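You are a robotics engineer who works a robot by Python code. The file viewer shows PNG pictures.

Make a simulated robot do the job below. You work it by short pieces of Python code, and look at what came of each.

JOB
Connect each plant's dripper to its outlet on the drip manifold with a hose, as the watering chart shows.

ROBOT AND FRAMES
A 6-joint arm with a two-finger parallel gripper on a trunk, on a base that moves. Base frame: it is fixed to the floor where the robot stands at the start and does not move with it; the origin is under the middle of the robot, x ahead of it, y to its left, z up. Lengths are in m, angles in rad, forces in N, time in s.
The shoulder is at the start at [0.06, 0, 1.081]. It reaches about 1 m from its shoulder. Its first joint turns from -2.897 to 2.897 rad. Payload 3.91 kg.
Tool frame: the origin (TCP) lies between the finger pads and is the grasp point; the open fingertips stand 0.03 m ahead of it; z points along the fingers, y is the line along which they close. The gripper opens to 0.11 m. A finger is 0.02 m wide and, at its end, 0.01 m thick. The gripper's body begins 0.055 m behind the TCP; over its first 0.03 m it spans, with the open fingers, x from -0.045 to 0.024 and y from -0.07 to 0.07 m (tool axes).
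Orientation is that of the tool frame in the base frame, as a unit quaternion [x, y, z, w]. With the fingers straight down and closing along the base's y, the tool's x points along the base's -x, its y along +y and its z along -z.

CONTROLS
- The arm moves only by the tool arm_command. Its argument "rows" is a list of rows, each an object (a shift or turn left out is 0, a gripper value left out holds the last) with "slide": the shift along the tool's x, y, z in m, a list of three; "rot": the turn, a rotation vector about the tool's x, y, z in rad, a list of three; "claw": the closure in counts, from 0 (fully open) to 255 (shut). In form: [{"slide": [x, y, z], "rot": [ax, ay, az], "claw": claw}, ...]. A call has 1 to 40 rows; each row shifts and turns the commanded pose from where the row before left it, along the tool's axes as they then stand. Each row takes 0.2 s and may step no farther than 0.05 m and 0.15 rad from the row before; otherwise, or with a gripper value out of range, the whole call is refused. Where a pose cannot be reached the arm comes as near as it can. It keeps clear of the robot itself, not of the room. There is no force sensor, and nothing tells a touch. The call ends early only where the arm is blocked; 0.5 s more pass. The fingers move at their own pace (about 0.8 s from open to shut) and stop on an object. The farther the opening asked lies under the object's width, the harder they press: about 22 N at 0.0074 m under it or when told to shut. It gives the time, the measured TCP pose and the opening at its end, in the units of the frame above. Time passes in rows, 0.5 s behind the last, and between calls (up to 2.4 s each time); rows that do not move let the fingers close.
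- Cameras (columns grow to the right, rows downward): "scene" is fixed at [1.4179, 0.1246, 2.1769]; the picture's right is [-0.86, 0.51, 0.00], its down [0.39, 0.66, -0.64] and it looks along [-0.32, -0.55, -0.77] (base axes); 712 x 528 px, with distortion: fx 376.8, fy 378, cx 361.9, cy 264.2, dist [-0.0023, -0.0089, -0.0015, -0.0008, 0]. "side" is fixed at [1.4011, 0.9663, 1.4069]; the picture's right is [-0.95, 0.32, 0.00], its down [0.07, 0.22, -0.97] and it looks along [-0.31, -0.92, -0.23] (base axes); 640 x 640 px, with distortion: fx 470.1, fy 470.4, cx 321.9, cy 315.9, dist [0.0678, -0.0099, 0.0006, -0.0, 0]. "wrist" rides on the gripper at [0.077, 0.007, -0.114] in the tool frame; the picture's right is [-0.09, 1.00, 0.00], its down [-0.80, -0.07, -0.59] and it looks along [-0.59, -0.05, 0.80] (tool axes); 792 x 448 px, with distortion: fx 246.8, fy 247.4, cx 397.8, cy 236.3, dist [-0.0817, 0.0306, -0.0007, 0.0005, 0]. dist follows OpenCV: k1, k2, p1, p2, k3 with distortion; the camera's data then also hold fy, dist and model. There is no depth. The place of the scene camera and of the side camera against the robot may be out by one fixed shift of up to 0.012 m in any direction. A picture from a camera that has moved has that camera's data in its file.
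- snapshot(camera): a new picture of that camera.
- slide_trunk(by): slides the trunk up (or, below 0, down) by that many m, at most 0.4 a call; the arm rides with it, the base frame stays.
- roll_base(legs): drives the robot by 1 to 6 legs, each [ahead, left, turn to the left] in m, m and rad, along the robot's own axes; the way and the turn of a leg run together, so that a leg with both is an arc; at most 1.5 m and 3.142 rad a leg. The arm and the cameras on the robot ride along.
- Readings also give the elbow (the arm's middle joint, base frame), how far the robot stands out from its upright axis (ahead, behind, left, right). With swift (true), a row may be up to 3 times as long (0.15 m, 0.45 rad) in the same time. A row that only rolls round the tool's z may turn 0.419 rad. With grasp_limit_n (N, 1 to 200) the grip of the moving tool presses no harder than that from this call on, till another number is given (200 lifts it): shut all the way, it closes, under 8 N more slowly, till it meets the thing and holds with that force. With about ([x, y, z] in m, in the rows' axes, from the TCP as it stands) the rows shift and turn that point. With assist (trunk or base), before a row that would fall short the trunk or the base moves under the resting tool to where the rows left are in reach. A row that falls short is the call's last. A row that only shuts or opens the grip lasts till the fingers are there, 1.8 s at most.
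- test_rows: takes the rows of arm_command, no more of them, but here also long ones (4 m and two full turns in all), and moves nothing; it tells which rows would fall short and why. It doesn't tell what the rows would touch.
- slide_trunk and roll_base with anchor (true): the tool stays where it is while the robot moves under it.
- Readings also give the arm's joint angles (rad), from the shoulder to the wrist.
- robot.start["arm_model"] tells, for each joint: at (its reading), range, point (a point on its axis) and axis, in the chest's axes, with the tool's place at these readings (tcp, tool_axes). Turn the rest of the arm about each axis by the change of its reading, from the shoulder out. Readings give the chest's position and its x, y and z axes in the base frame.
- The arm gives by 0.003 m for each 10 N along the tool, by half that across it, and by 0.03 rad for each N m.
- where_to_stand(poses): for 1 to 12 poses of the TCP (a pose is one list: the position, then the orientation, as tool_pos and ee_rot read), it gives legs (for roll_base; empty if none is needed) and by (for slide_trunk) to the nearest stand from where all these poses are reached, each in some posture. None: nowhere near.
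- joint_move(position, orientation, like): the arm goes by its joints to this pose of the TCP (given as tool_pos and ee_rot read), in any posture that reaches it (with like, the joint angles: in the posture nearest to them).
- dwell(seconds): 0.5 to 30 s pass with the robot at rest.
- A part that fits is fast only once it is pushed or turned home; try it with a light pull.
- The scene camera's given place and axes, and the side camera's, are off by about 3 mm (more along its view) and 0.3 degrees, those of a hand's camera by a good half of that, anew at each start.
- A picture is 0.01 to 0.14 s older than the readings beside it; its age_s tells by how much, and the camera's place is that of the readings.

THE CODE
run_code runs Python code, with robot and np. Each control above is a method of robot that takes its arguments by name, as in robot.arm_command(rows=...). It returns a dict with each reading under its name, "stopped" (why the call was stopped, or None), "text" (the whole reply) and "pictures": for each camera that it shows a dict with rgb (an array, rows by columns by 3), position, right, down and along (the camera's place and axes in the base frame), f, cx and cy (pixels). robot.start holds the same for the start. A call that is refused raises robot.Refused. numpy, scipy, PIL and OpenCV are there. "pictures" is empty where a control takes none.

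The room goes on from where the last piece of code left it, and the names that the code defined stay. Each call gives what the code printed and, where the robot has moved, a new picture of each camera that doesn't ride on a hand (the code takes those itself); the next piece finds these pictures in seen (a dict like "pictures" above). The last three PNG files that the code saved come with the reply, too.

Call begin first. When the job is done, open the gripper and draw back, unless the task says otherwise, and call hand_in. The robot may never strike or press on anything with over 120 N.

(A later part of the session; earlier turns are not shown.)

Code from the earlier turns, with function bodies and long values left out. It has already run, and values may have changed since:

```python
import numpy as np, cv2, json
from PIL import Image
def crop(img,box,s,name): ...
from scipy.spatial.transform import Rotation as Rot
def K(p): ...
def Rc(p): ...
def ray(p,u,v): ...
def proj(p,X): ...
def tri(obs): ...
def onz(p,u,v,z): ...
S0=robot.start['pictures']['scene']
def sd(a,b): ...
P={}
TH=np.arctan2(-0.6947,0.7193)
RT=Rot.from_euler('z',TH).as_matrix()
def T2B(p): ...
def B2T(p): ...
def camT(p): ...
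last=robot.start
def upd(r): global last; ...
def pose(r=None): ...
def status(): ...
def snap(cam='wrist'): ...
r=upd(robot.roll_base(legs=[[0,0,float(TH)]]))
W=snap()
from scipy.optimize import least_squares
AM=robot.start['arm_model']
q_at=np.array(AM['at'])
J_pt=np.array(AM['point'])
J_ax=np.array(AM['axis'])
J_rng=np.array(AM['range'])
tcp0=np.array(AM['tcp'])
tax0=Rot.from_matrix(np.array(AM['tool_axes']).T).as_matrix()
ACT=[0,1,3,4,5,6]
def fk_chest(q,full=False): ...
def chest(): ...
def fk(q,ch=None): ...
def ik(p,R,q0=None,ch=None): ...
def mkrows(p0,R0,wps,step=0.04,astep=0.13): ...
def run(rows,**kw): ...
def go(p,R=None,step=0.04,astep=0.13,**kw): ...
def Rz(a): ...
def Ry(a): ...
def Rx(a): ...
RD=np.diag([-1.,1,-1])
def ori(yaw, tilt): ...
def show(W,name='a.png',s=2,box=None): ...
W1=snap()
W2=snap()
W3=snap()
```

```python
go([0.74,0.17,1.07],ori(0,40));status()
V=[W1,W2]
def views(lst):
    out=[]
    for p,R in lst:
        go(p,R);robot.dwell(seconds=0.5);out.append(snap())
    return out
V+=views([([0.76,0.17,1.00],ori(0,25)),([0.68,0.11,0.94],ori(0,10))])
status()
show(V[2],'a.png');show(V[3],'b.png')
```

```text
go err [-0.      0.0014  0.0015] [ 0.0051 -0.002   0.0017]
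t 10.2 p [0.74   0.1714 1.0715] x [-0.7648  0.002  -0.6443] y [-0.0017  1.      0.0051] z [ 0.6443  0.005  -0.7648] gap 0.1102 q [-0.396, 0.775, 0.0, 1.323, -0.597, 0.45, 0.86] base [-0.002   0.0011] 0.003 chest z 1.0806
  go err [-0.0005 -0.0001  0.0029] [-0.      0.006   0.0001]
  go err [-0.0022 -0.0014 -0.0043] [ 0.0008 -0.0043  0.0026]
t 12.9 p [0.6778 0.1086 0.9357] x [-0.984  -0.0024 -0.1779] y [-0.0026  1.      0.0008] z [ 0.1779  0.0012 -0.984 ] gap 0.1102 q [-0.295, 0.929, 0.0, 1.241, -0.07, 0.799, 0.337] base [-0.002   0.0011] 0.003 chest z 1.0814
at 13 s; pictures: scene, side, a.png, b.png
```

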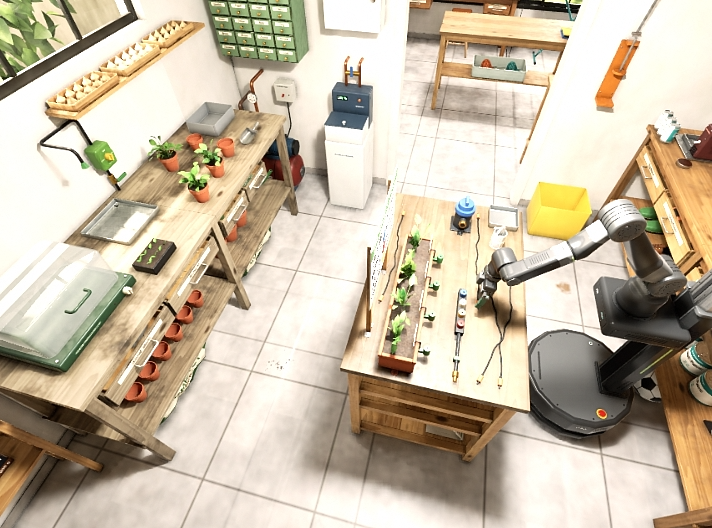

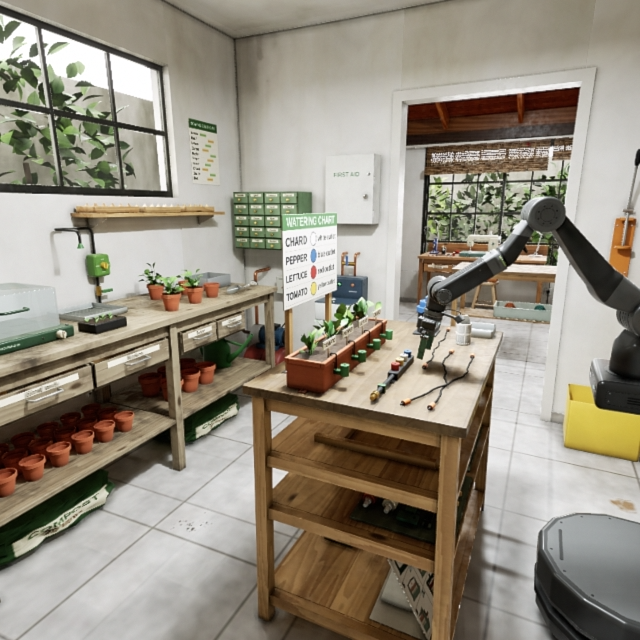

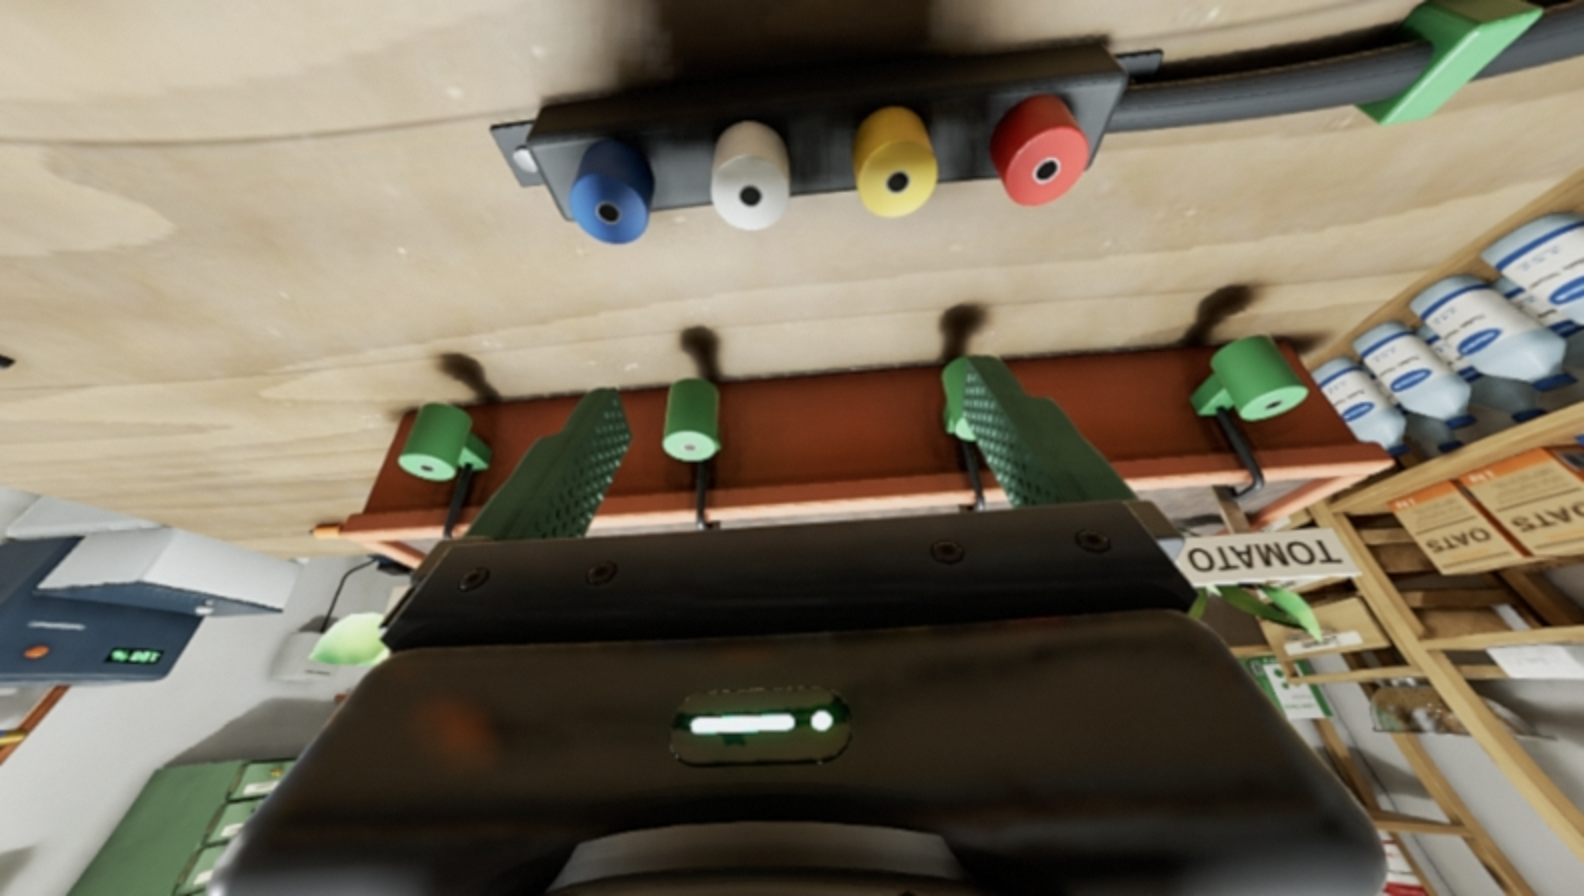

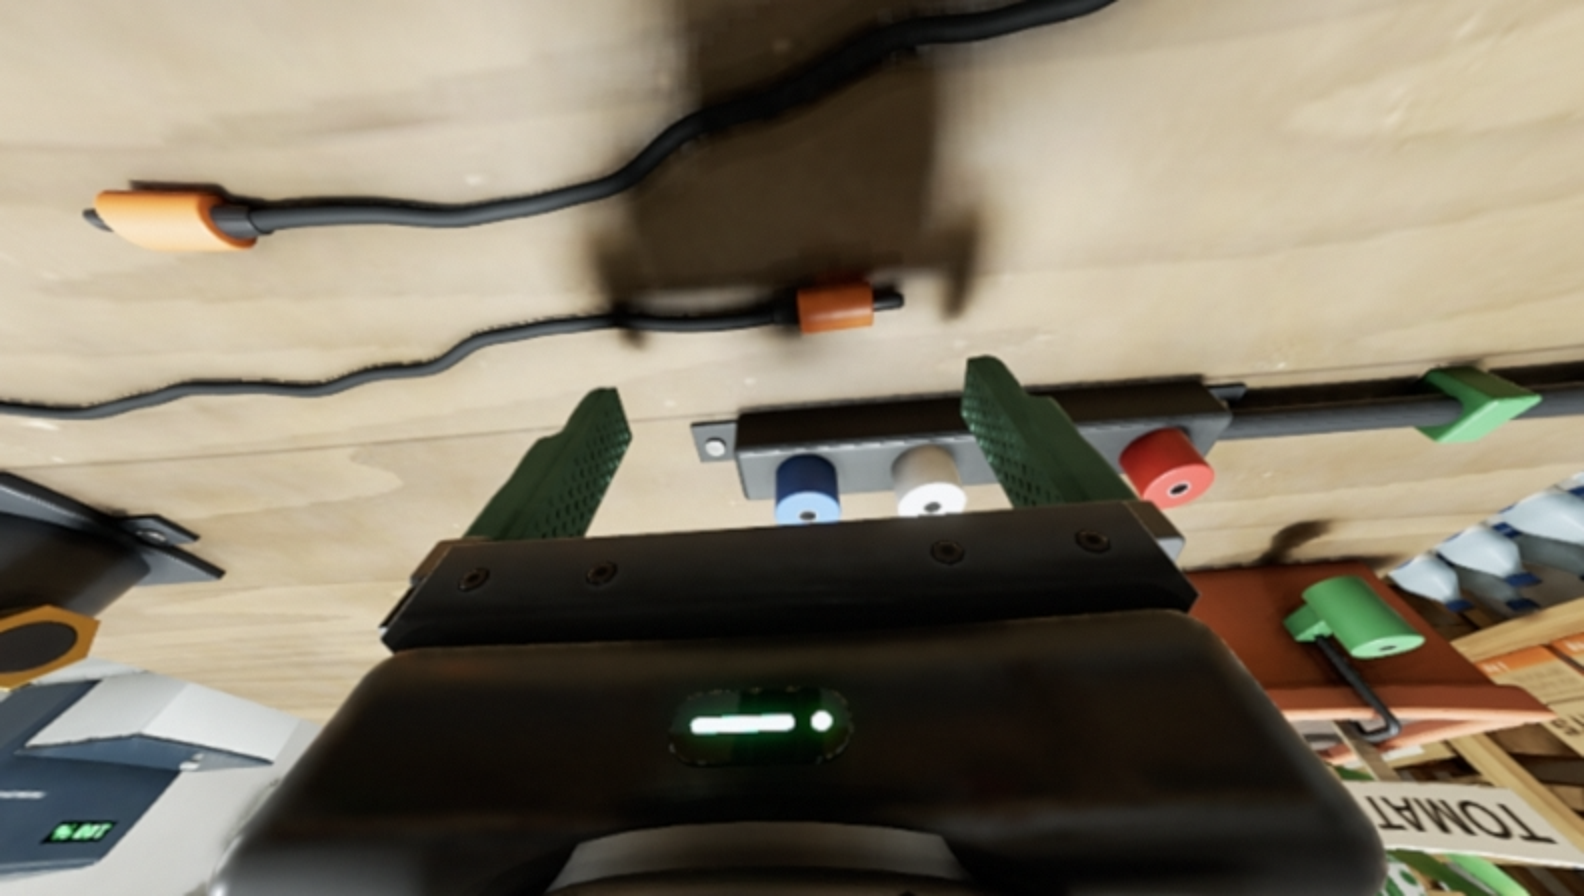

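```python
def hole(W,u,v,r=7):
    # darkness centroid near (u,v) (full-res px)
    img=W['rgb'].astype(float).max(2)
    for it in range(2):
        x0,y0=int(round(u)),int(round(v));w=img[y0-r:y0+r+1,x0-r:x0+r+1]
        yy,xx=np.mgrid[y0-r:y0+r+1,x0-r:x0+r+1]
        lo=w[r-1:r+2,r-1:r+2].min();hi=np.median(w)
        m=(w<(lo+hi)/2).astype(np.uint8);n,lab=cv2.connectedComponents(m)
        l=lab[r,r]
        if l==0: return u,v
        mm=cv2.dilate((lab==l).astype(np.uint8),np.ones((3,3)))
        wt=np.clip((hi-w)/(hi-lo),0,1)*mm
        u,v=(wt*xx).sum()/wt.sum(),(wt*yy).sum()/wt.sum()
    return u,v
OB={'blue':[(0,731,377),(1,611,66),(2,608,212),(3,808,516)],
'wh':[(0,819,370),(1,741,49),(2,750,196),(3,932,507)],
'yel':[(0,908,363),(1,876,34),(2,898,181)],
'red':[(1,1012,21),(2,1046,170),(3,1178,488)],
'cha':[(1,452,323),(2,427,468)],'let':[(1,690,296),(2,689,447)],'tom':[(0,1211,521),(1,1208,256),(2,1273,405),(3,1388,649)]}
for k,o in OB.items():
    obs=[(V[i],*hole(V[i],u/2-.25,v/2-.25)) for i,u,v in o]
    print(k,*tri(obs))
show(V[3],'a.png',8,(370,120,470,180))
show(V[3],'b.png',8,(30,80,150,140))
```

```text
blue [0.7398 0.1093 0.9105] [0.0009864057030834592, 0.0003265680232023036, 0.0010756751579936493, 0.0005702683748726478]
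wh [0.7372 0.1593 0.9152] [0.001230360517289612, 0.0010650894691404667, 0.0017054469702711022, 0.0015349625457472076]
yel [0.7431 0.2105 0.904 ] [0.0006515632332756206, 0.00043069414817829377, 0.000995749483898975]
red [0.7373 0.2582 0.9131] [0.00019599447305268324, 0.000494754929457787, 0.0003281082138042307]
cha [ 0.8528 -0.0389  0.9367] [0.00015745148004294902, 0.00015745148004314057]
let [0.8592 0.1083 0.9323] [0.00010430822423647263, 0.00010430822423664614]
tom [0.8517 0.4069 0.9378] [0.0013870369335126163, 0.0008247722667042169, 0.0009060243928601434, 0.0005176911070670475]
at 13 s; pictures: a.png, b.png
```

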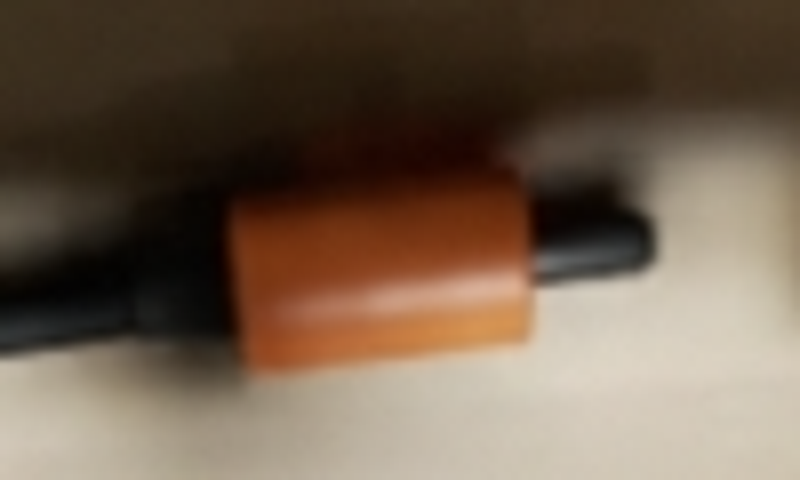

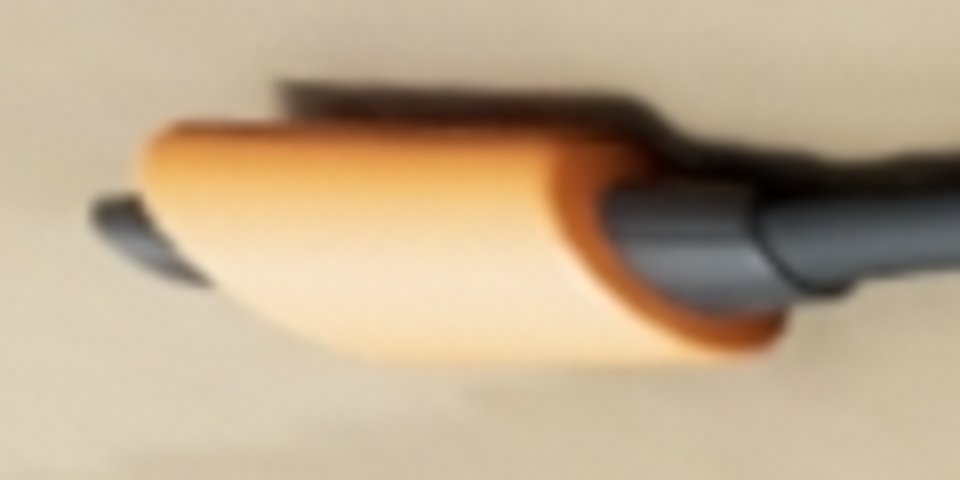

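```python
for n,(u,v) in {'D1':(293,212),'D2':(203,555),'Dm':(262,380)}.items(): print(n,B2T(onz(S0,330+u/4-.5,160+v/4-.5,0.862)))
for n,(u,v) in {'post1':(152,697),'post2':(215,447),'cup':(668,340),'tray':(640,262),'filtb':(483,280)}.items(): print(n,B2T(onz(S0,330+u/4-.5,160+v/4-.5,0.852)))
for n,(u,v) in {'bin1':(527,232),'bin2':(574,241),'door1':(512,203),'door2':(390,186),'boiler':(367,209),'shelfleg':(592,226),'ball':(645,385)}.items(): print(n,B2T(onz(S0,u,v,0.0)))
CAL=[([0.76,0.18,1.02],ori(0,0)),([0.80,0.10,1.06],ori(0,10)),([0.80,0.28,1.06],ori(0,10)),([0.78,0.22,1.06],ori(-50,5)),([0.76,0.20,1.04],ori(-90,0)),([0.76,0.15,1.04],ori(90,0)),([0.78,0.12,1.06],ori(45,5)),([0.72,0.18,0.99],ori(0,20))]
q=None
for p,R in CAL:
    q,e=ik(p,R,q);print(q,round(e,4))
```

```text
D1 [ 1.0657 -0.369   0.862 ]
D2 [1.0699 0.176  0.862 ]
Dm [ 1.0532 -0.0795  0.862 ]
post1 [1.0854 0.3474 0.852 ]
post2 [1.0877 0.0224 0.852 ]
cup [ 0.5933 -0.2638  0.852 ]
tray [ 0.6291 -0.3911  0.852 ]
filtb [ 0.8175 -0.3135  0.852 ]
bin1 [ 0.1358 -1.3225  0.    ]
bin2 [-0.2244 -1.3064  0.    ]
door1 [ 0.2494 -1.6562  0.    ]
door2 [ 1.3232 -1.6351  0.    ]
boiler [ 1.4567 -1.2871  0.    ]
shelfleg [-0.3889 -1.5188  0.    ]
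ball [-0.5067 -0.1673  0.    ]
[-0.3427  1.1243  0.      0.549  -0.0001  1.4673  0.3428] 0.0
[-0.2334  1.0644  0.      0.5733 -0.0414  1.3333  0.2398] 0.0
[-0.465   1.2479  0.      0.2066 -0.0783  1.53    0.4621] 0.0
[-0.4065  1.1902  0.      0.3204 -0.0838  1.6049  1.2753] 0.0
[-0.3686  1.1276  0.      0.4861 -0.0002  1.527   1.9395] 0.0
[-0.2032  1.0853  0.      0.5458  2.8623 -1.5036  1.7922] 0.0837
[-0.1611  1.0637  0.      0.5375  2.8623 -1.4564  2.5501] 0.0988
[-0.1662  0.9242  0.      1.0078  2.8623 -0.9008  3.002 ] 0.1592
at 13 s; pictures: none, as the robot has not moved
```

```python
def mkch(w,u,z,h=0): return np.array([w,u,z]),Rz(np.radians(h))
def ikc(p,R,ch):
    # analytic-like seed on the standard branch
    c,C=ch;pw=C.T@(np.array(p)-0.205*R[:,2]-c)
    a=-np.arctan2(pw[1],pw[0]-0.06)
    best=None
    for j5 in(0,-1.2,1.2):
      for j7 in(-1.5,0,1.5):
        q,e=ik(p,R,[a,0.7,0,1.3,j5,0.9,j7],ch)
        if e<1e-3 and q[5]>0: return q,e
        if best is None or e<best[1]: best=(q,e)
    return best
for w,u,z in[(0,0.0,1.08),(0,0.0,0.9),(0,0.15,0.8),(0.05,0.1,0.8),(0.05,-0.1,0.85)]:
    print('base',w,u,z);ch=mkch(w,u,z)
    for n,p,R in[('blue',[0.724,0.11,0.94],ori(0,45)),('red',[0.724,0.26,0.94],ori(0,45)),('cha',[0.84,-0.04,0.965],ori(0,45)),('tom',[0.84,0.41,0.965],ori(0,45)),('A1',[0.65,0.43,0.88],ori(-90,-45)),('C1',[0.675,0.1,0.88],ori(-90,-45)),('A2',[0.545,-0.06,0.88],ori(90,-45)),('C2',[0.7,-0.4,0.88],ori(90,-45))]:
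        q,e=ikc(p,R,ch);print('  ',n,np.round(q,2),round(e,4))
```

```text
base 0 0.0 1.08
   blue [-0.11  0.94  0.    1.54 -2.55  0.14  2.63] 0.0
   red [-0.45  1.01  0.    1.43 -1.67  0.32  2.  ] 0.0
   cha [-0.04  1.06  0.    1.07 -0.12  0.23  0.15] 0.0
   tom [-0.64  1.37  0.    0.48 -0.68  0.74  1.02] 0.0
   A1 [-0.51  1.2   0.    0.85  0.92  0.89  1.54] 0.0
   C1 [0.   1.14 0.   1.01 0.87 1.18 1.13] 0.0
   A2 [-0.25  1.01  0.    1.7  -0.99  0.96 -0.51] 0.0
   C2 [ 0.33  1.3   0.    0.93 -1.01  0.91 -1.24] 0.0
base 0 0.0 0.9
   blue [-0.31  0.65  0.    1.44 -0.65  0.36  0.84] 0.0
   red [-0.54  0.76  0.    1.27 -0.78  0.54  1.11] 0.0
   cha [-0.04  0.85  0.    0.91 -0.05  0.6   0.07] 0.0
   tom [-0.65  1.27  0.    0.15 -0.5   1.1   0.74] 0.0
   A1 [-0.52  0.95  0.    0.82  0.78  1.06  1.81] 0.0
   C1 [-0.    0.87  0.    0.98  0.8   1.38  1.37] 0.0
   A2 [-0.26  0.67  0.    1.64 -0.81  1.23 -0.86] 0.0
   C2 [ 0.32  1.06  0.    0.87 -0.86  1.1  -1.52] 0.0
base 0 0.15 0.8
   blue [-0.05  0.53  0.    1.23 -0.06  0.6   0.09] 0.0
   red [-0.32  0.55  0.    1.25 -0.4   0.62  0.56] 0.0
   cha [ 0.19  0.87  0.    0.56  0.17  0.95 -0.23] 0.0
   tom [-0.48  0.96  0.    0.48 -0.39  1.01  0.57] 0.0
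   A1 [-0.3   0.74  0.    0.91  0.78  1.3   1.73] 0.0
   C1 [0.23 0.84 0.   0.75 0.77 1.72 1.39] 0.0
   A2 [ 0.05  0.53  0.    1.54 -0.86  1.2  -1.23] 0.0
   C2 [ 0.5   1.3   0.    0.07 -0.69  1.38 -2.07] 0.0
base 0.05 0.1 0.8
   blue [-0.16  0.42  0.    1.42 -0.22  0.54  0.3 ] 0.0
   red [-0.44  0.48  0.    1.39 -0.55  0.61  0.79] 0.0
   cha [ 0.13  0.7   0.    0.86  0.12  0.81 -0.17] 0.0
   tom [-0.57  0.88  0.    0.64 -0.48  0.98  0.71] 0.0
   A1 [-0.41  0.67  0.    1.04  0.78  1.18  1.77] 0.0
   C1 [0.17 0.69 0.   1.   0.77 1.6  1.37] 0.0
   A2 [-0.07  0.42  0.    1.71 -0.84  1.24 -1.12] 0.0
   C2 [ 0.47  0.99  0.    0.72 -0.76  1.14 -1.82] 0.0
base 0.05 -0.1 0.85
   blue [-0.52  0.56  0.    1.43 -0.73  0.55  1.03] 0.0
   red [-0.73  0.73  0.    1.16 -0.75  0.77  1.16] 0.0
   cha [-0.21  0.7   0.    1.06 -0.26  0.62  0.36] 0.0
   tom [-0.79  1.28  0.    0.03 -0.56  1.22  0.8 ] 0.0232
   A1 [-0.69  0.92  0.    0.74  0.69  1.03  2.04] 0.0
   C1 [-0.18  0.71  0.    1.11  0.82  1.27  1.51] 0.0
   A2 [-0.51  0.55  0.    1.64 -0.67  1.44 -0.8 ] 0.0
   C2 [ 0.19  0.83  0.    1.18 -0.87  1.14 -1.37] 0.0
at 13 s; pictures: none, as the robot has not moved
```

```python
go([0.68,0.15,1.08],ori(0,10))
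r=upd(robot.roll_base(legs=[[0.07,0.10,0]],anchor=True));status()
r=upd(robot.slide_trunk(by=-0.21,anchor=True));status()
for i in range(3):
    upd(robot.dwell(seconds=0.5));status()
for i in range(3):
    run([{'slide':[0,0,0]}]);status()
q=None
for p,R in CAL:
    q,e=ikc(p,R,chest());print(q,round(e,4))
```

```text
go err [0.0032 0.0017 0.0005] [-0.0028  0.005   0.0004]
t 18.0 p [0.6816 0.1511 1.0817] x [-0.985  -0.0008 -0.1724] y [-0.0005  1.     -0.0013] z [ 0.1724 -0.0012 -0.985 ] gap 0.1102 q [-0.223, 0.595, 0.0, 1.367, -0.047, 1.011, 0.243] base [0.0717 0.0987] -0.001 chest z 1.0812
t 21.6 p [0.6837 0.1513 1.0825] x [-0.985  -0.0008 -0.1724] y [-0.0005  1.     -0.0013] z [ 0.1724 -0.0012 -0.985 ] gap 0.1102 q [-0.223, 0.475, 0.0, 0.942, -0.04, 1.555, 0.22] base [0.0717 0.0987] -0.001 chest z 0.8706
t 22.1 p [0.6837 0.1513 1.082 ] x [-0.985  -0.0008 -0.1724] y [-0.0005  1.     -0.0013] z [ 0.1724 -0.0012 -0.985 ] gap 0.1102 q [-0.223, 0.475, 0.0, 0.944, -0.04, 1.553, 0.22] base [0.0717 0.0987] -0.001 chest z 0.8707
t 22.6 p [0.6825 0.1504 1.081 ] x [-0.985  -0.0008 -0.1724] y [-0.0005  1.     -0.0013] z [ 0.1724 -0.0012 -0.985 ] gap 0.1102 q [-0.223, 0.475, 0.0, 0.944, -0.04, 1.553, 0.22] base [0.0717 0.0987] -0.001 chest z 0.8707
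t 23.1 p [0.6825 0.1504 1.081 ] x [-0.985  -0.0008 -0.1724] y [-0.0005  1.     -0.0013] z [ 0.1724 -0.0012 -0.985 ] gap 0.1102 q [-0.223, 0.475, 0.0, 0.944, -0.04, 1.553, 0.22] base [0.0717 0.0987] -0.001 chest z 0.8707
t 24.1 p [0.6821 0.1512 1.0817] x [-0.985  -0.0008 -0.1724] y [-0.0005  1.     -0.0013] z [ 0.1724 -0.0012 -0.985 ] gap 0.1102 q [-0.225, 0.473, 0.0, 0.948, -0.04, 1.553, 0.222] base [0.0717 0.0987] -0.001 chest z 0.8707
t 24.4 p [0.6822 0.1511 1.0817] x [-0.985  -0.0008 -0.1724] y [-0.0005  1.     -0.0013] z [ 0.1724 -0.0012 -0.985 ] gap 0.1102 q [-0.225, 0.473, 0.0, 0.948, -0.04, 1.553, 0.222] base [0.0717 0.0987] -0.001 chest z 0.8707
t 24.7 p [0.6822 0.1511 1.0817] x [-0.985  -0.0008 -0.1724] y [-0.0005  1.     -0.0013] z [ 0.1724 -0.0012 -0.985 ] gap 0.1102 q [-0.225, 0.473, 0.0, 0.948, -0.04, 1.553, 0.222] base [0.0717 0.0987] -0.001 chest z 0.8707
[-0.2293  0.7859  0.      0.6052 -0.0001  1.7501  0.2285] 0.0
[-0.1032  0.7958  0.      0.489  -0.018   1.6827  0.0988] 0.0
[-0.3754  0.891   0.      0.3251 -0.0649  1.762   0.357 ] 0.0
[-0.3062  0.8651  0.      0.3696 -0.0846  1.872   1.1516] 0.0
[-0.2599  0.7996  0.      0.526  -0.0001  1.8156  1.8298] 0.0
[-0.1827  0.7804  0.      0.5597 -0.0001  1.8012 -1.3889] 0.0
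[-0.1141  0.805   0.      0.4535  0.0558  1.814  -0.6568] 0.0
[-0.2763  0.5196  0.      1.1713 -0.1039  1.1156  0.3054] 0.0
at 25 s; pictures: scene, side
```

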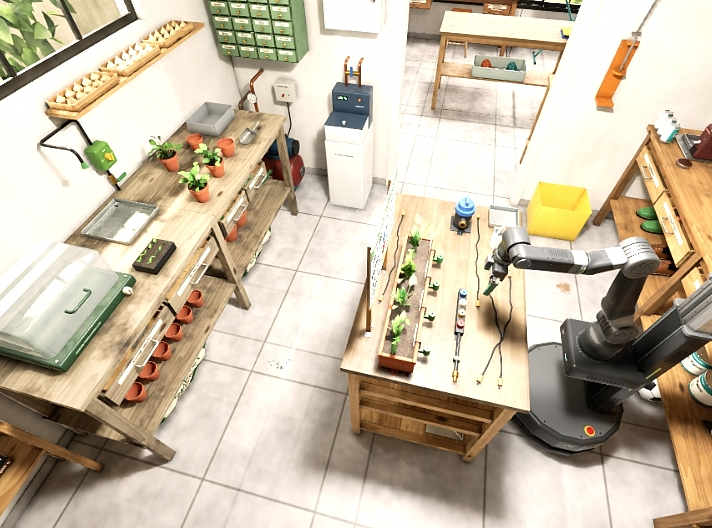

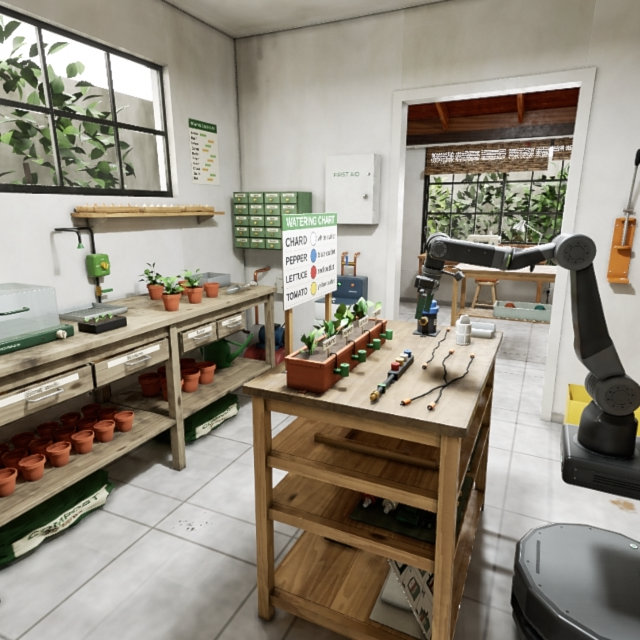

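```python
CMD=list(pose())
def resync():
    CMD[0],CMD[1]=pose()
def path(wps,step=0.04,astep=0.13,settle=1,quiet=False,**kw):
    rows=mkrows(CMD[0],CMD[1],wps,step,astep)+[{'slide':[0,0,0]}]*settle
    ok=run(rows,**kw)
    CMD[0]=np.array(wps[-1][0],float);CMD[1]=wps[-1][1].copy()
    p1,R1=pose()
    if not quiet or not ok: print('  err',np.round((p1-CMD[0])*1000,1),np.round(Rot.from_matrix(R1@CMD[1].T).as_rotvec()*1000,1),'q',last['joint angles'],'gap',last['finger_gap'])
    if not ok: resync(); raise RuntimeError('stopped')
    return ok
def go(p,R=None,**kw): return path([(p,CMD[1] if R is None else R)],**kw)
def snapw():
    W=snap();W['tool']=pose();W['cmd']=(CMD[0].copy(),CMD[1].copy());W['q']=list(last['joint angles']);W['ch']=chest();return W
CAL=[([0.76,0.18,1.02],ori(0,0)),([0.80,0.10,1.06],ori(0,10)),([0.80,0.0,1.04],ori(0,20)),([0.80,0.20,1.04],ori(0,25)),([0.80,0.33,1.04],ori(0,20)),([0.78,0.22,1.06],ori(-50,5)),([0.76,0.16,1.04],ori(-90,0)),([0.76,0.18,1.03],ori(0,-10)),([0.76,0.2,1.04],ori(90,0)),([0.78,0.16,1.06],ori(45,5)),([0.72,0.18,0.99],ori(0,20)),([0.73,0.18,0.98],ori(0,45)),([0.82,0.18,1.01],ori(0,45))]
C=[]
for p,R in CAL:
    go(p,R,settle=2);C.append(snapw())
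def mosaic(ims,nc,name,s=1):
    h,w=ims[0].shape[:2];nr=(len(ims)+nc-1)//nc;M=np.zeros((nr*h,nc*w,3),np.uint8)
    for i,m in enumerate(ims): M[i//nc*h:i//nc*h+h,i%nc*w:i%nc*w+w]=m
    Image.fromarray(M).resize((int(nc*w*s),int(nr*h*s)),Image.BICUBIC).save(name)
mosaic([c['rgb'][:300] for c in C],2,'a.png')
```

```text
err [-0.2  2.3 -1.7] [ 2.6 -1.1 -0.8] q [-0.23, 0.778, 0.0, 0.618, 0.002, 1.744, 0.23] gap 0.1102
  err [-1.7  0.9 -1.4] [3.5 5.4 1. ] q [-0.103, 0.785, 0.0, 0.508, -0.016, 1.679, 0.099] gap 0.1102
  err [-0.  -0.6 -1.9] [ 0.5 -1.9  1.8] q [0.059, 0.702, 0.0, 0.728, 0.023, 1.361, -0.065] gap 0.1102
  err [ 0.9  1.  -2.2] [-3.6  4.5 -0.7] q [-0.279, 0.667, 0.0, 0.827, -0.126, 1.232, 0.295] gap 0.1102
  err [ 1.4  0.2 -1.7] [-6.7 -3.1 -4. ] q [-0.468, 0.81, 0.0, 0.576, -0.164, 1.443, 0.466] gap 0.1102
  err [ 0.6  1.4 -0.5] [-2.1  3.7  1.7] q [-0.305, 0.866, 0.0, 0.37, -0.086, 1.873, 1.15] gap 0.1102
  err [-1.  -0.1 -0.2] [ 1.8 -0.8  0.9] q [-0.197, 0.777, 0.0, 0.564, 0.002, 1.798, 1.766] gap 0.1102
  err [-1.1 -1.1 -1.7] [ -1.7 -17.6 -59.6] q [-0.215, 0.88, 0.0, 0.414, 0.042, 1.998, 0.288] gap 0.1102
  err [ 1.5 -0.9 -1.6] [ -7.  -16.6 -60. ] q [-0.262, 0.787, 0.0, 0.553, -0.012, 1.789, -1.253] gap 0.1102
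  err [-3.6 -1.8 -1.2] [ -5.3 -11.9 -60. ] q [-0.178, 0.784, 0.0, 0.497, 0.04, 1.773, -0.541] gap 0.1102
  err [-1.4  0.4 -2.6] [ -4.5  -8.9 -65.5] q [-0.286, 0.515, 0.0, 1.194, -0.136, 1.1, 0.389] gap 0.1102
  err [ 0.2 -0.3 -1.9] [ -3.7 -10.2 -63.7] q [-0.309, 0.435, 0.0, 1.566, -0.628, 0.459, 0.84] gap 0.1102
  err [-1.1 -5.8  1. ] [ -4.4 -10.5 -62. ] q [-0.262, 0.592, 0.0, 1.194, -0.401, 0.625, 0.56] gap 0.1102
at 49 s; pictures: scene, side
```

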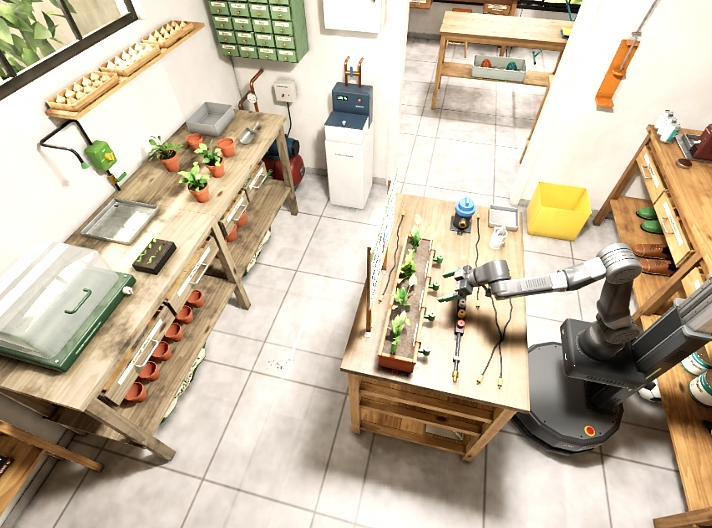

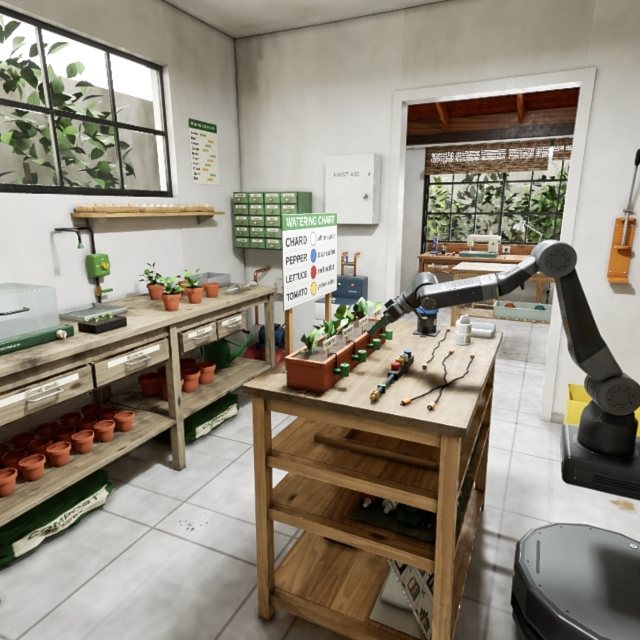

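```python
print(last['text']);print(last.keys())
H={'blue':[0.74,0.109,0.91],'wh':[0.74,0.159,0.91],'yel':[0.74,0.209,0.91],'red':[0.74,0.259,0.91],'cha':[0.854,-0.04,0.936],'let':[0.854,0.109,0.936],'pep':[0.854,0.259,0.936],'tom':[0.854,0.408,0.936]}
H={k:np.array(v) for k,v in H.items()}
ims=[]
for c in C:
    im=c['rgb'].copy()
    for k,X in H.items():
        u,v=proj(c,X)[0]
        if abs(u)<2000 and abs(v)<2000: cv2.circle(im,(int(round(u)),int(round(v))),9,(255,0,255),1)
    ims.append(im[:290])
mosaic(ims[:6],2,'a.png');mosaic(ims[6:],2,'b.png')
```

```text
time_s: 48.7
tool_pos: [0.7101, -0.4436, 1.011]
ee_rot: [0.371, 0.844, -0.158, 0.354]
finger_gap: 0.1102
joint angles: [-0.262, 0.592, 0.0, 1.194, -0.401, 0.625, 0.56]
elbow: [0.3382, -0.1154, 1.2553]
joints allow a turn about the tool's z of: [2.443, -3.491]
trunk travel left (down, up): [-0.286, 0.254]
robot x, y, heading: [0.1201, 0.0212, -0.769]
stands out: [0.781, 0.28, 0.28, 0.28]
chest position: [0.1208, 0.0236, 0.8709]
chest axes: [[0.7188, -0.6953, -0.0012], [0.6953, 0.7188, -0.0003], [0.0011, -0.0006, 1.0]]
dict_keys(['stopped', 'text', 'time_s', 'tool_pos', 'ee_rot', 'finger_gap', 'joint angles', 'elbow', "joints allow a turn about the tool's z of", 'trunk travel left (down, up)', 'robot x, y, heading', 'stands out', 'chest position', 'chest axes', 'pictures'])
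at 49 s; pictures: a.png, b.png
```

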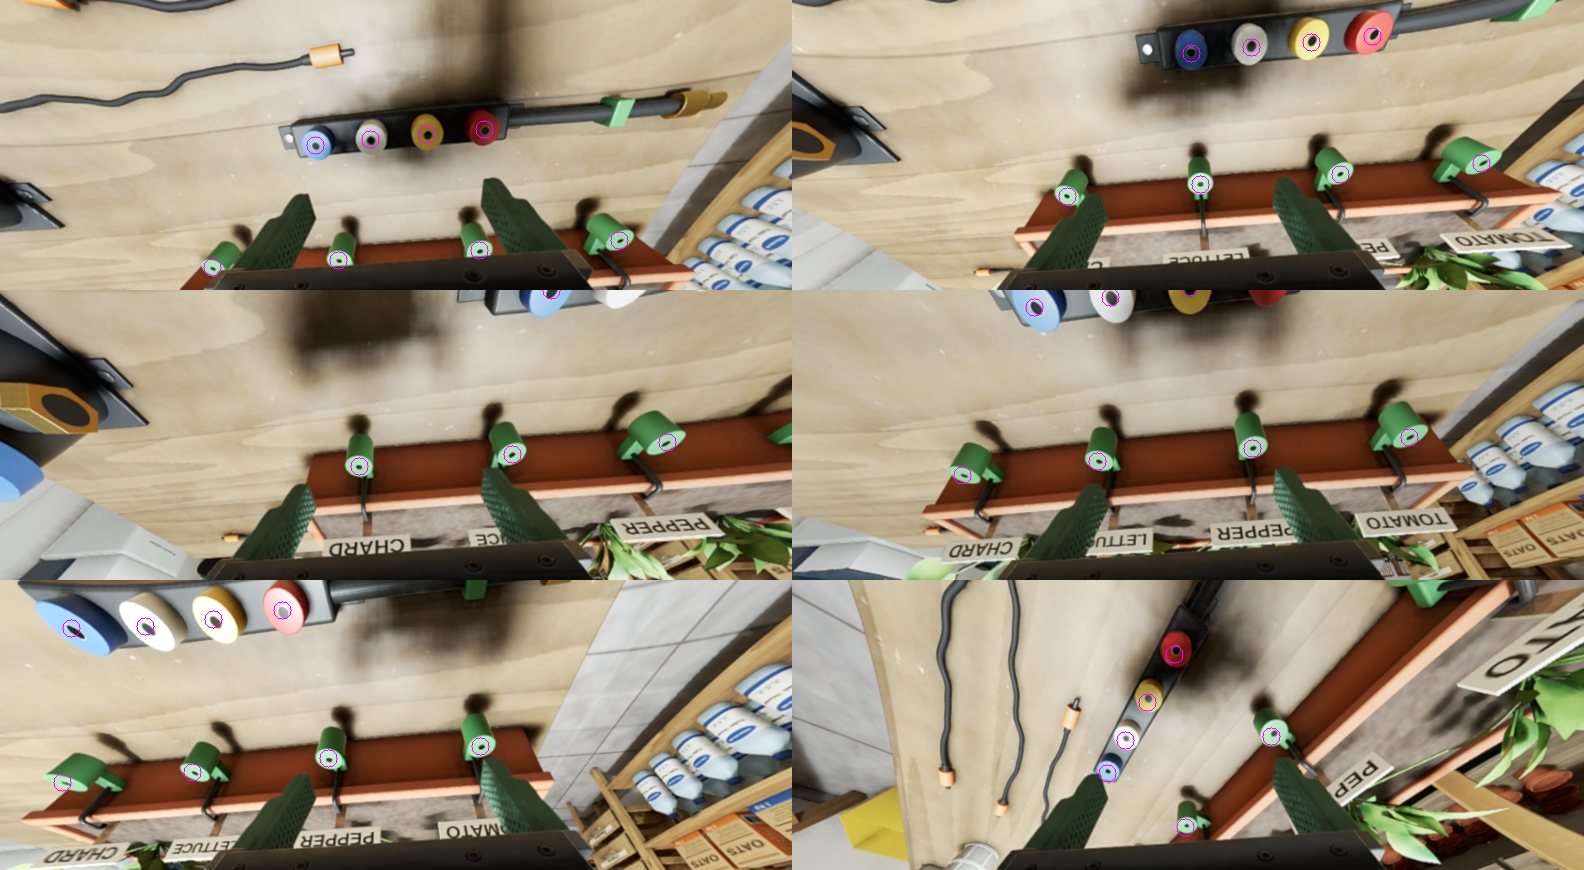

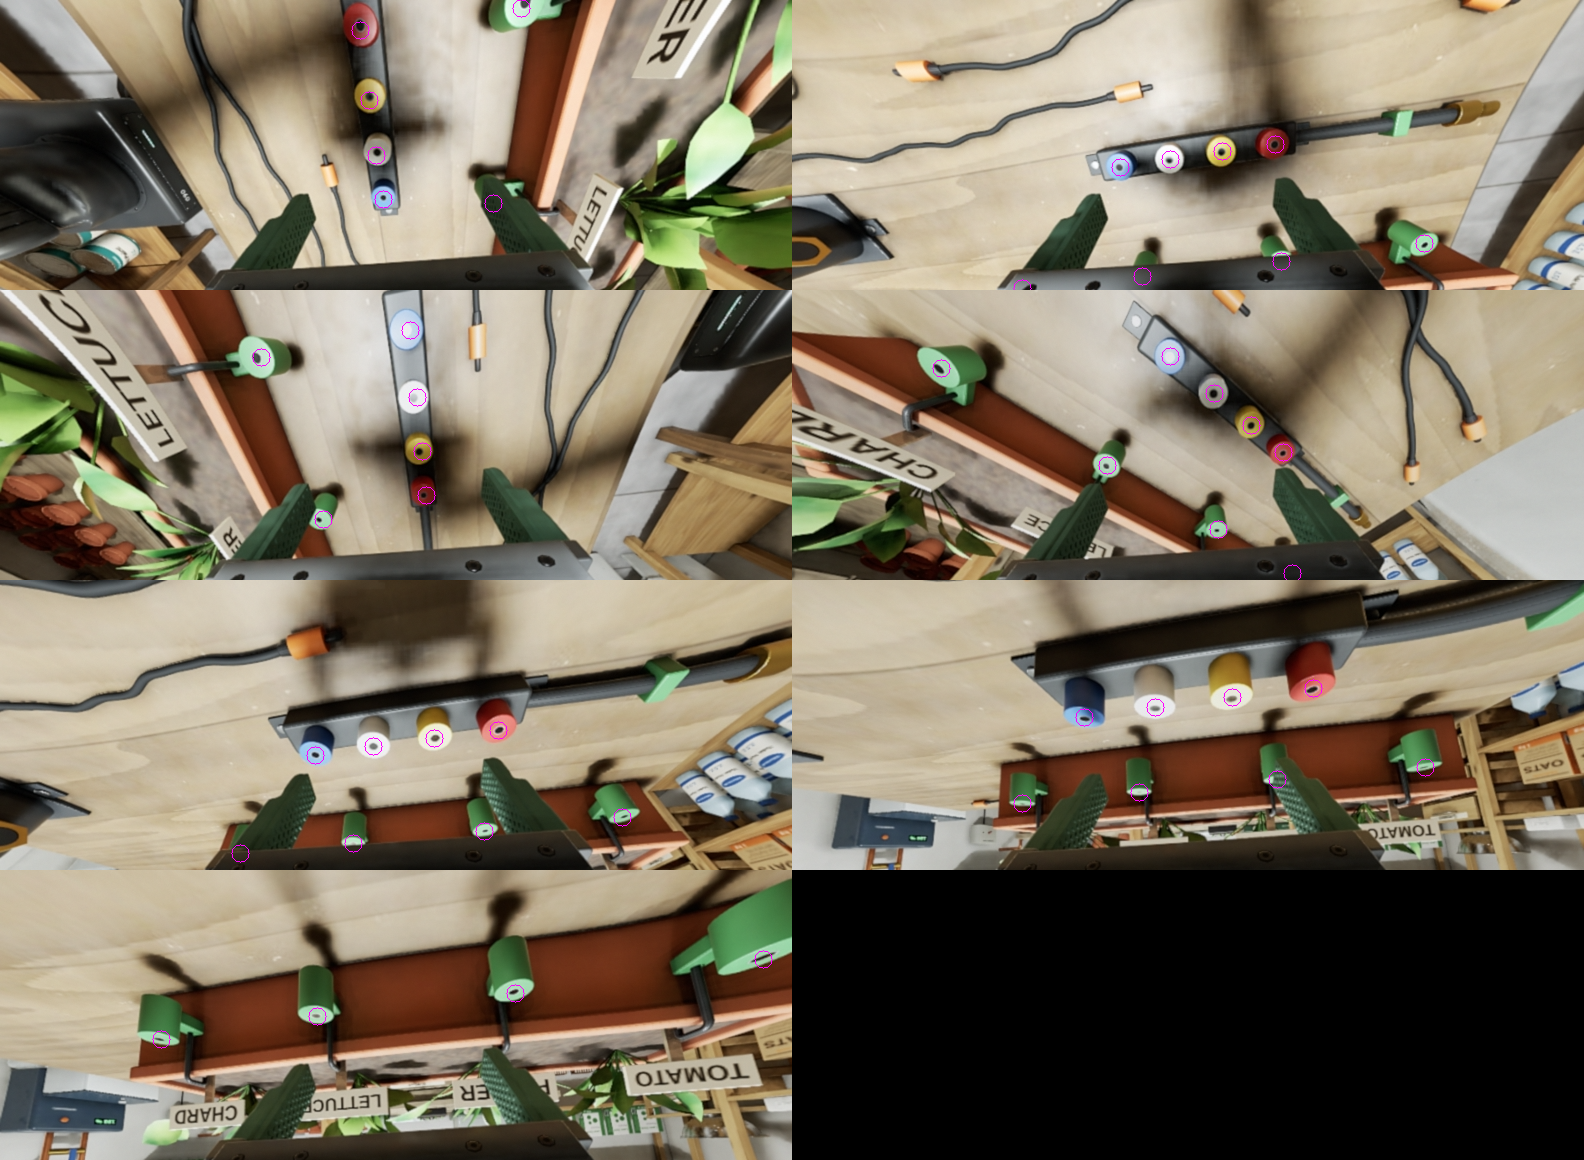

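```python
resync()
def hole2(W,X,r=8):
    u,v=proj(W,X)[0]
    if not(r+4<u<791-r-4 and r+3<v<262): return None
    img=cv2.GaussianBlur(W['rgb'].astype(float).max(2),(0,0),0.8)
    x0,y0=int(round(u)),int(round(v));w=img[y0-3:y0+4,x0-4:x0+5];j,i=np.unravel_index(w.argmin(),w.shape)
    try: return hole(W,x0-4+i,y0-3+j,r)
    except Exception as e: return None
use={0:'blue wh yel red let pep tom cha',1:'blue wh yel red cha let pep tom',2:'cha let pep',3:'cha let pep tom',4:'blue wh yel let pep tom',5:'blue wh yel red pep let',6:'blue wh yel red',7:'blue wh yel red tom',8:'yel red let pep',9:'wh yel red cha let pep',10:'blue wh yel red',11:'blue wh yel red',12:'cha let pep'}
OBS=[];tiles=[]
for i,ks in use.items():
    for k in ks.split():
        uv=hole2(C[i],H[k])
        if uv is None: continue
        OBS.append((i,k,*uv))
        t=cv2.getRectSubPix(C[i]['rgb'],(25,25),(float(uv[0]),float(uv[1])));t=cv2.resize(t,(125,125),interpolation=cv2.INTER_CUBIC);cv2.drawMarker(t,(62,62),(255,0,255),0,7);cv2.putText(t,f'{i}{k}',(2,12),0,0.45,(255,0,255));tiles.append(t)
mosaic(tiles,11,'a.png')
KS=list(H)
def adj(W,d):
    # d: 3 shift, 3 rot in the camera's own axes
    R=Rc(W).T;q=dict(W);q['position']=np.array(W['position'])+R@d[:3];R2=R@Rot.from_rotvec(d[3:]).as_matrix()
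    q['right'],q['down'],q['along']=R2.T;return q
def ba(x):
    d=x[:6];HH=dict(zip(KS,x[6:30].reshape(8,3)));e=x[30:].reshape(-1,6);res=[]
    cams=[adj(adj(c,e[i]),d) for i,c in enumerate(C)]
    for i,k,u,v in OBS: res+=list((proj(cams[i],HH[k])[0]-[u,v])/0.25)
    res+=list((e/[.0008,.0008,.0008,.002,.002,.002]).ravel())+list(d/[.002,.002,.002,.003,.003,.003])
    return np.array(res)
x0=np.r_[np.zeros(6),np.array([H[k] for k in KS]).ravel(),np.zeros(6*len(C))]
s=least_squares(ba,x0,x_scale=0.001,loss='soft_l1')
cov=np.linalg.inv(s.jac.T@s.jac);sdv=np.sqrt(np.diag(cov))
DC=s.x[:6];print('cam',DC*1000,sdv[:6]*1000)
for k,X,e in zip(KS,s.x[6:30].reshape(8,3),sdv[6:30].reshape(8,3)): print(k,X,e*1000)
print('px rms',np.sqrt(np.mean(s.fun[:2*len(OBS)]**2))*.25);print(np.round(s.x[30:].reshape(-1,6)*1000,1))
```

```text
cam [ 1.8757  1.4307  0.9563  0.136  -1.6497  0.4143] [0.6135 0.9415 0.9434 2.0624 1.9413 1.9872]
blue [0.7418 0.1103 0.9108] [0.4934 0.5477 1.1692]
wh [0.7419 0.1605 0.9107] [0.4739 0.4878 1.1542]
yel [0.7418 0.2106 0.9108] [0.476  0.4943 1.152 ]
red [0.7419 0.2606 0.9106] [0.507  0.5686 1.1652]
cha [ 0.8567 -0.0398  0.9363] [0.8485 0.9892 1.3251]
let [0.8568 0.1103 0.9361] [0.5804 0.5475 1.1352]
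pep [0.8571 0.2606 0.9359] [0.5943 0.5982 1.1309]
tom [0.8571 0.4109 0.9359] [0.8661 1.11   1.281 ]
px rms 0.12763832415259418
[[-0.2 -0.1 -1.   0.7 -1.7  0.6]
 [-0.   0.4  0.8 -1.  -0.5  1. ]
 [-0.1 -0.3 -0.1  0.5  0.1  0.3]
 [-0.3  0.3 -0.5 -0.3 -0.8 -0.5]
 [-0.1 -0.1 -1.1  0.5 -0.3  0.2]
 [-0.4  0.7  1.2 -0.8  0.5 -1. ]
 [-0.1  0.  -0.3  0.  -0.3  0.2]
 [ 1.  -0.4  0.3  0.3  1.  -0.1]
 [ 0.2  0.1 -0.2 -0.   0.4 -0.2]
 [-0.2  0.3  0.1 -0.  -0.5 -0.5]
 [-0.1  0.2  0.6 -0.4 -0.1 -0.2]
 [ 0.3 -0.6 -0.5  0.6  0.5 -0.7]
 [ 1.  -0.1  1.1 -0.1  0.9  0.9]]
at 49 s; pictures: a.png
```

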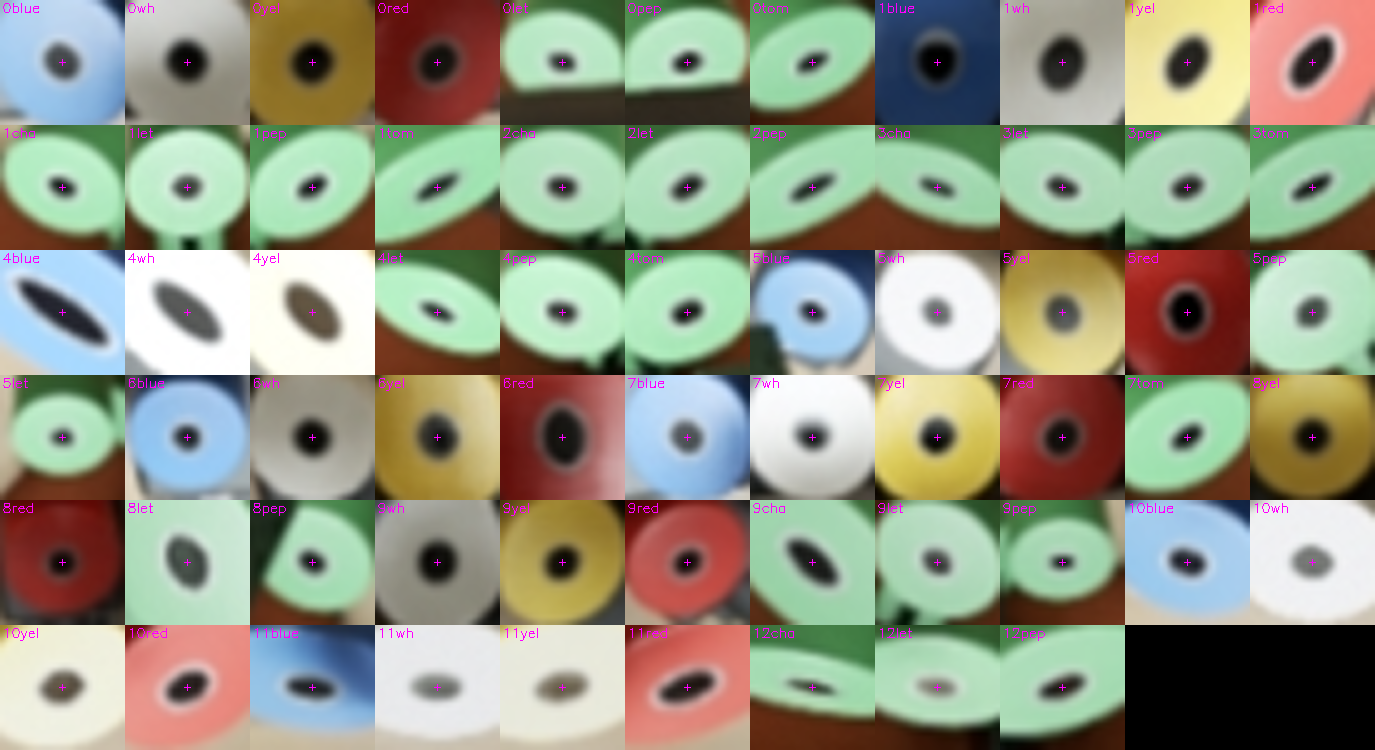

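```python
H={k:X for k,X in zip(KS,s.x[6:30].reshape(8,3))}
CC=[adj(adj(c,e),DC) for c,e in zip(C,s.x[30:].reshape(-1,6))]
def basis(a):
    a=a/np.linalg.norm(a);b=np.cross(a,[0.3,0.1,1] if abs(a[2])<0.8 else [1,0,0]);b/=np.linalg.norm(b);return a,b,np.cross(a,b)
ANG=np.linspace(0,2*np.pi,48,endpoint=False)
def cylpts(c,a,r,s0,s1):
    a,b,d=basis(a);ring=r*(np.outer(np.cos(ANG),b)+np.outer(np.sin(ANG),d));return np.r_[c+a*s0+ring,c+a*s1+ring]
def hull(W,pts): return cv2.convexHull(proj(W,pts).astype(np.float32))[:,0]
def orange(img):
    f=img.astype(float);R_,G_,B_=f[...,0],f[...,1],f[...,2]
    return (R_-B_)/(R_+10)
def tile(W,X,half=40,s=6,draw=None):
    u,v=proj(W,X)[0];x0,y0=int(round(u))-half,int(round(v))-half
    im=cv2.copyMakeBorder(W['rgb'],200,200,200,200,0)[y0+200:y0+200+2*half,x0+200:x0+200+2*half]
    im=cv2.resize(im,None,fx=s,fy=s,interpolation=cv2.INTER_CUBIC)
    for poly,col in (draw or []):
        pp=((np.array(poly)-[x0,y0]+.5)*s-.5)
        cv2.polylines(im,[np.round(pp*16).astype(np.int32)],True,col,1,cv2.LINE_AA,4)
    return im
PR,PL=0.0085,0.027
def plugdraw(W,c,a):
    return [(hull(W,cylpts(c,a,PR,-PL/2,PL/2)),(0,255,255)),(hull(W,cylpts(c,a,TR,PL/2,PL/2+TL)),(0,255,0))]
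TR,TL=0.0033,0.012
c0=tri([(CC[0],326,55),(CC[6],330,174),(CC[7],1128-792,92),(CC[8],478,341-290),(CC[10],306,641-580)]);print(c0)
c0=c0[0]
mosaic([tile(CC[i],c0,draw=plugdraw(CC[i],c0,np.array([0,1.,0]))) for i in(0,6,7,8,10)],3,'a.png')
```

```text
(array([0.6747, 0.1254, 0.8661]), [0.00042058399707136843, 0.000800429740680145, 0.0004902836734729421, 0.0009578015620911348, 0.0008108728411494373])
at 49 s; pictures: a.png
```

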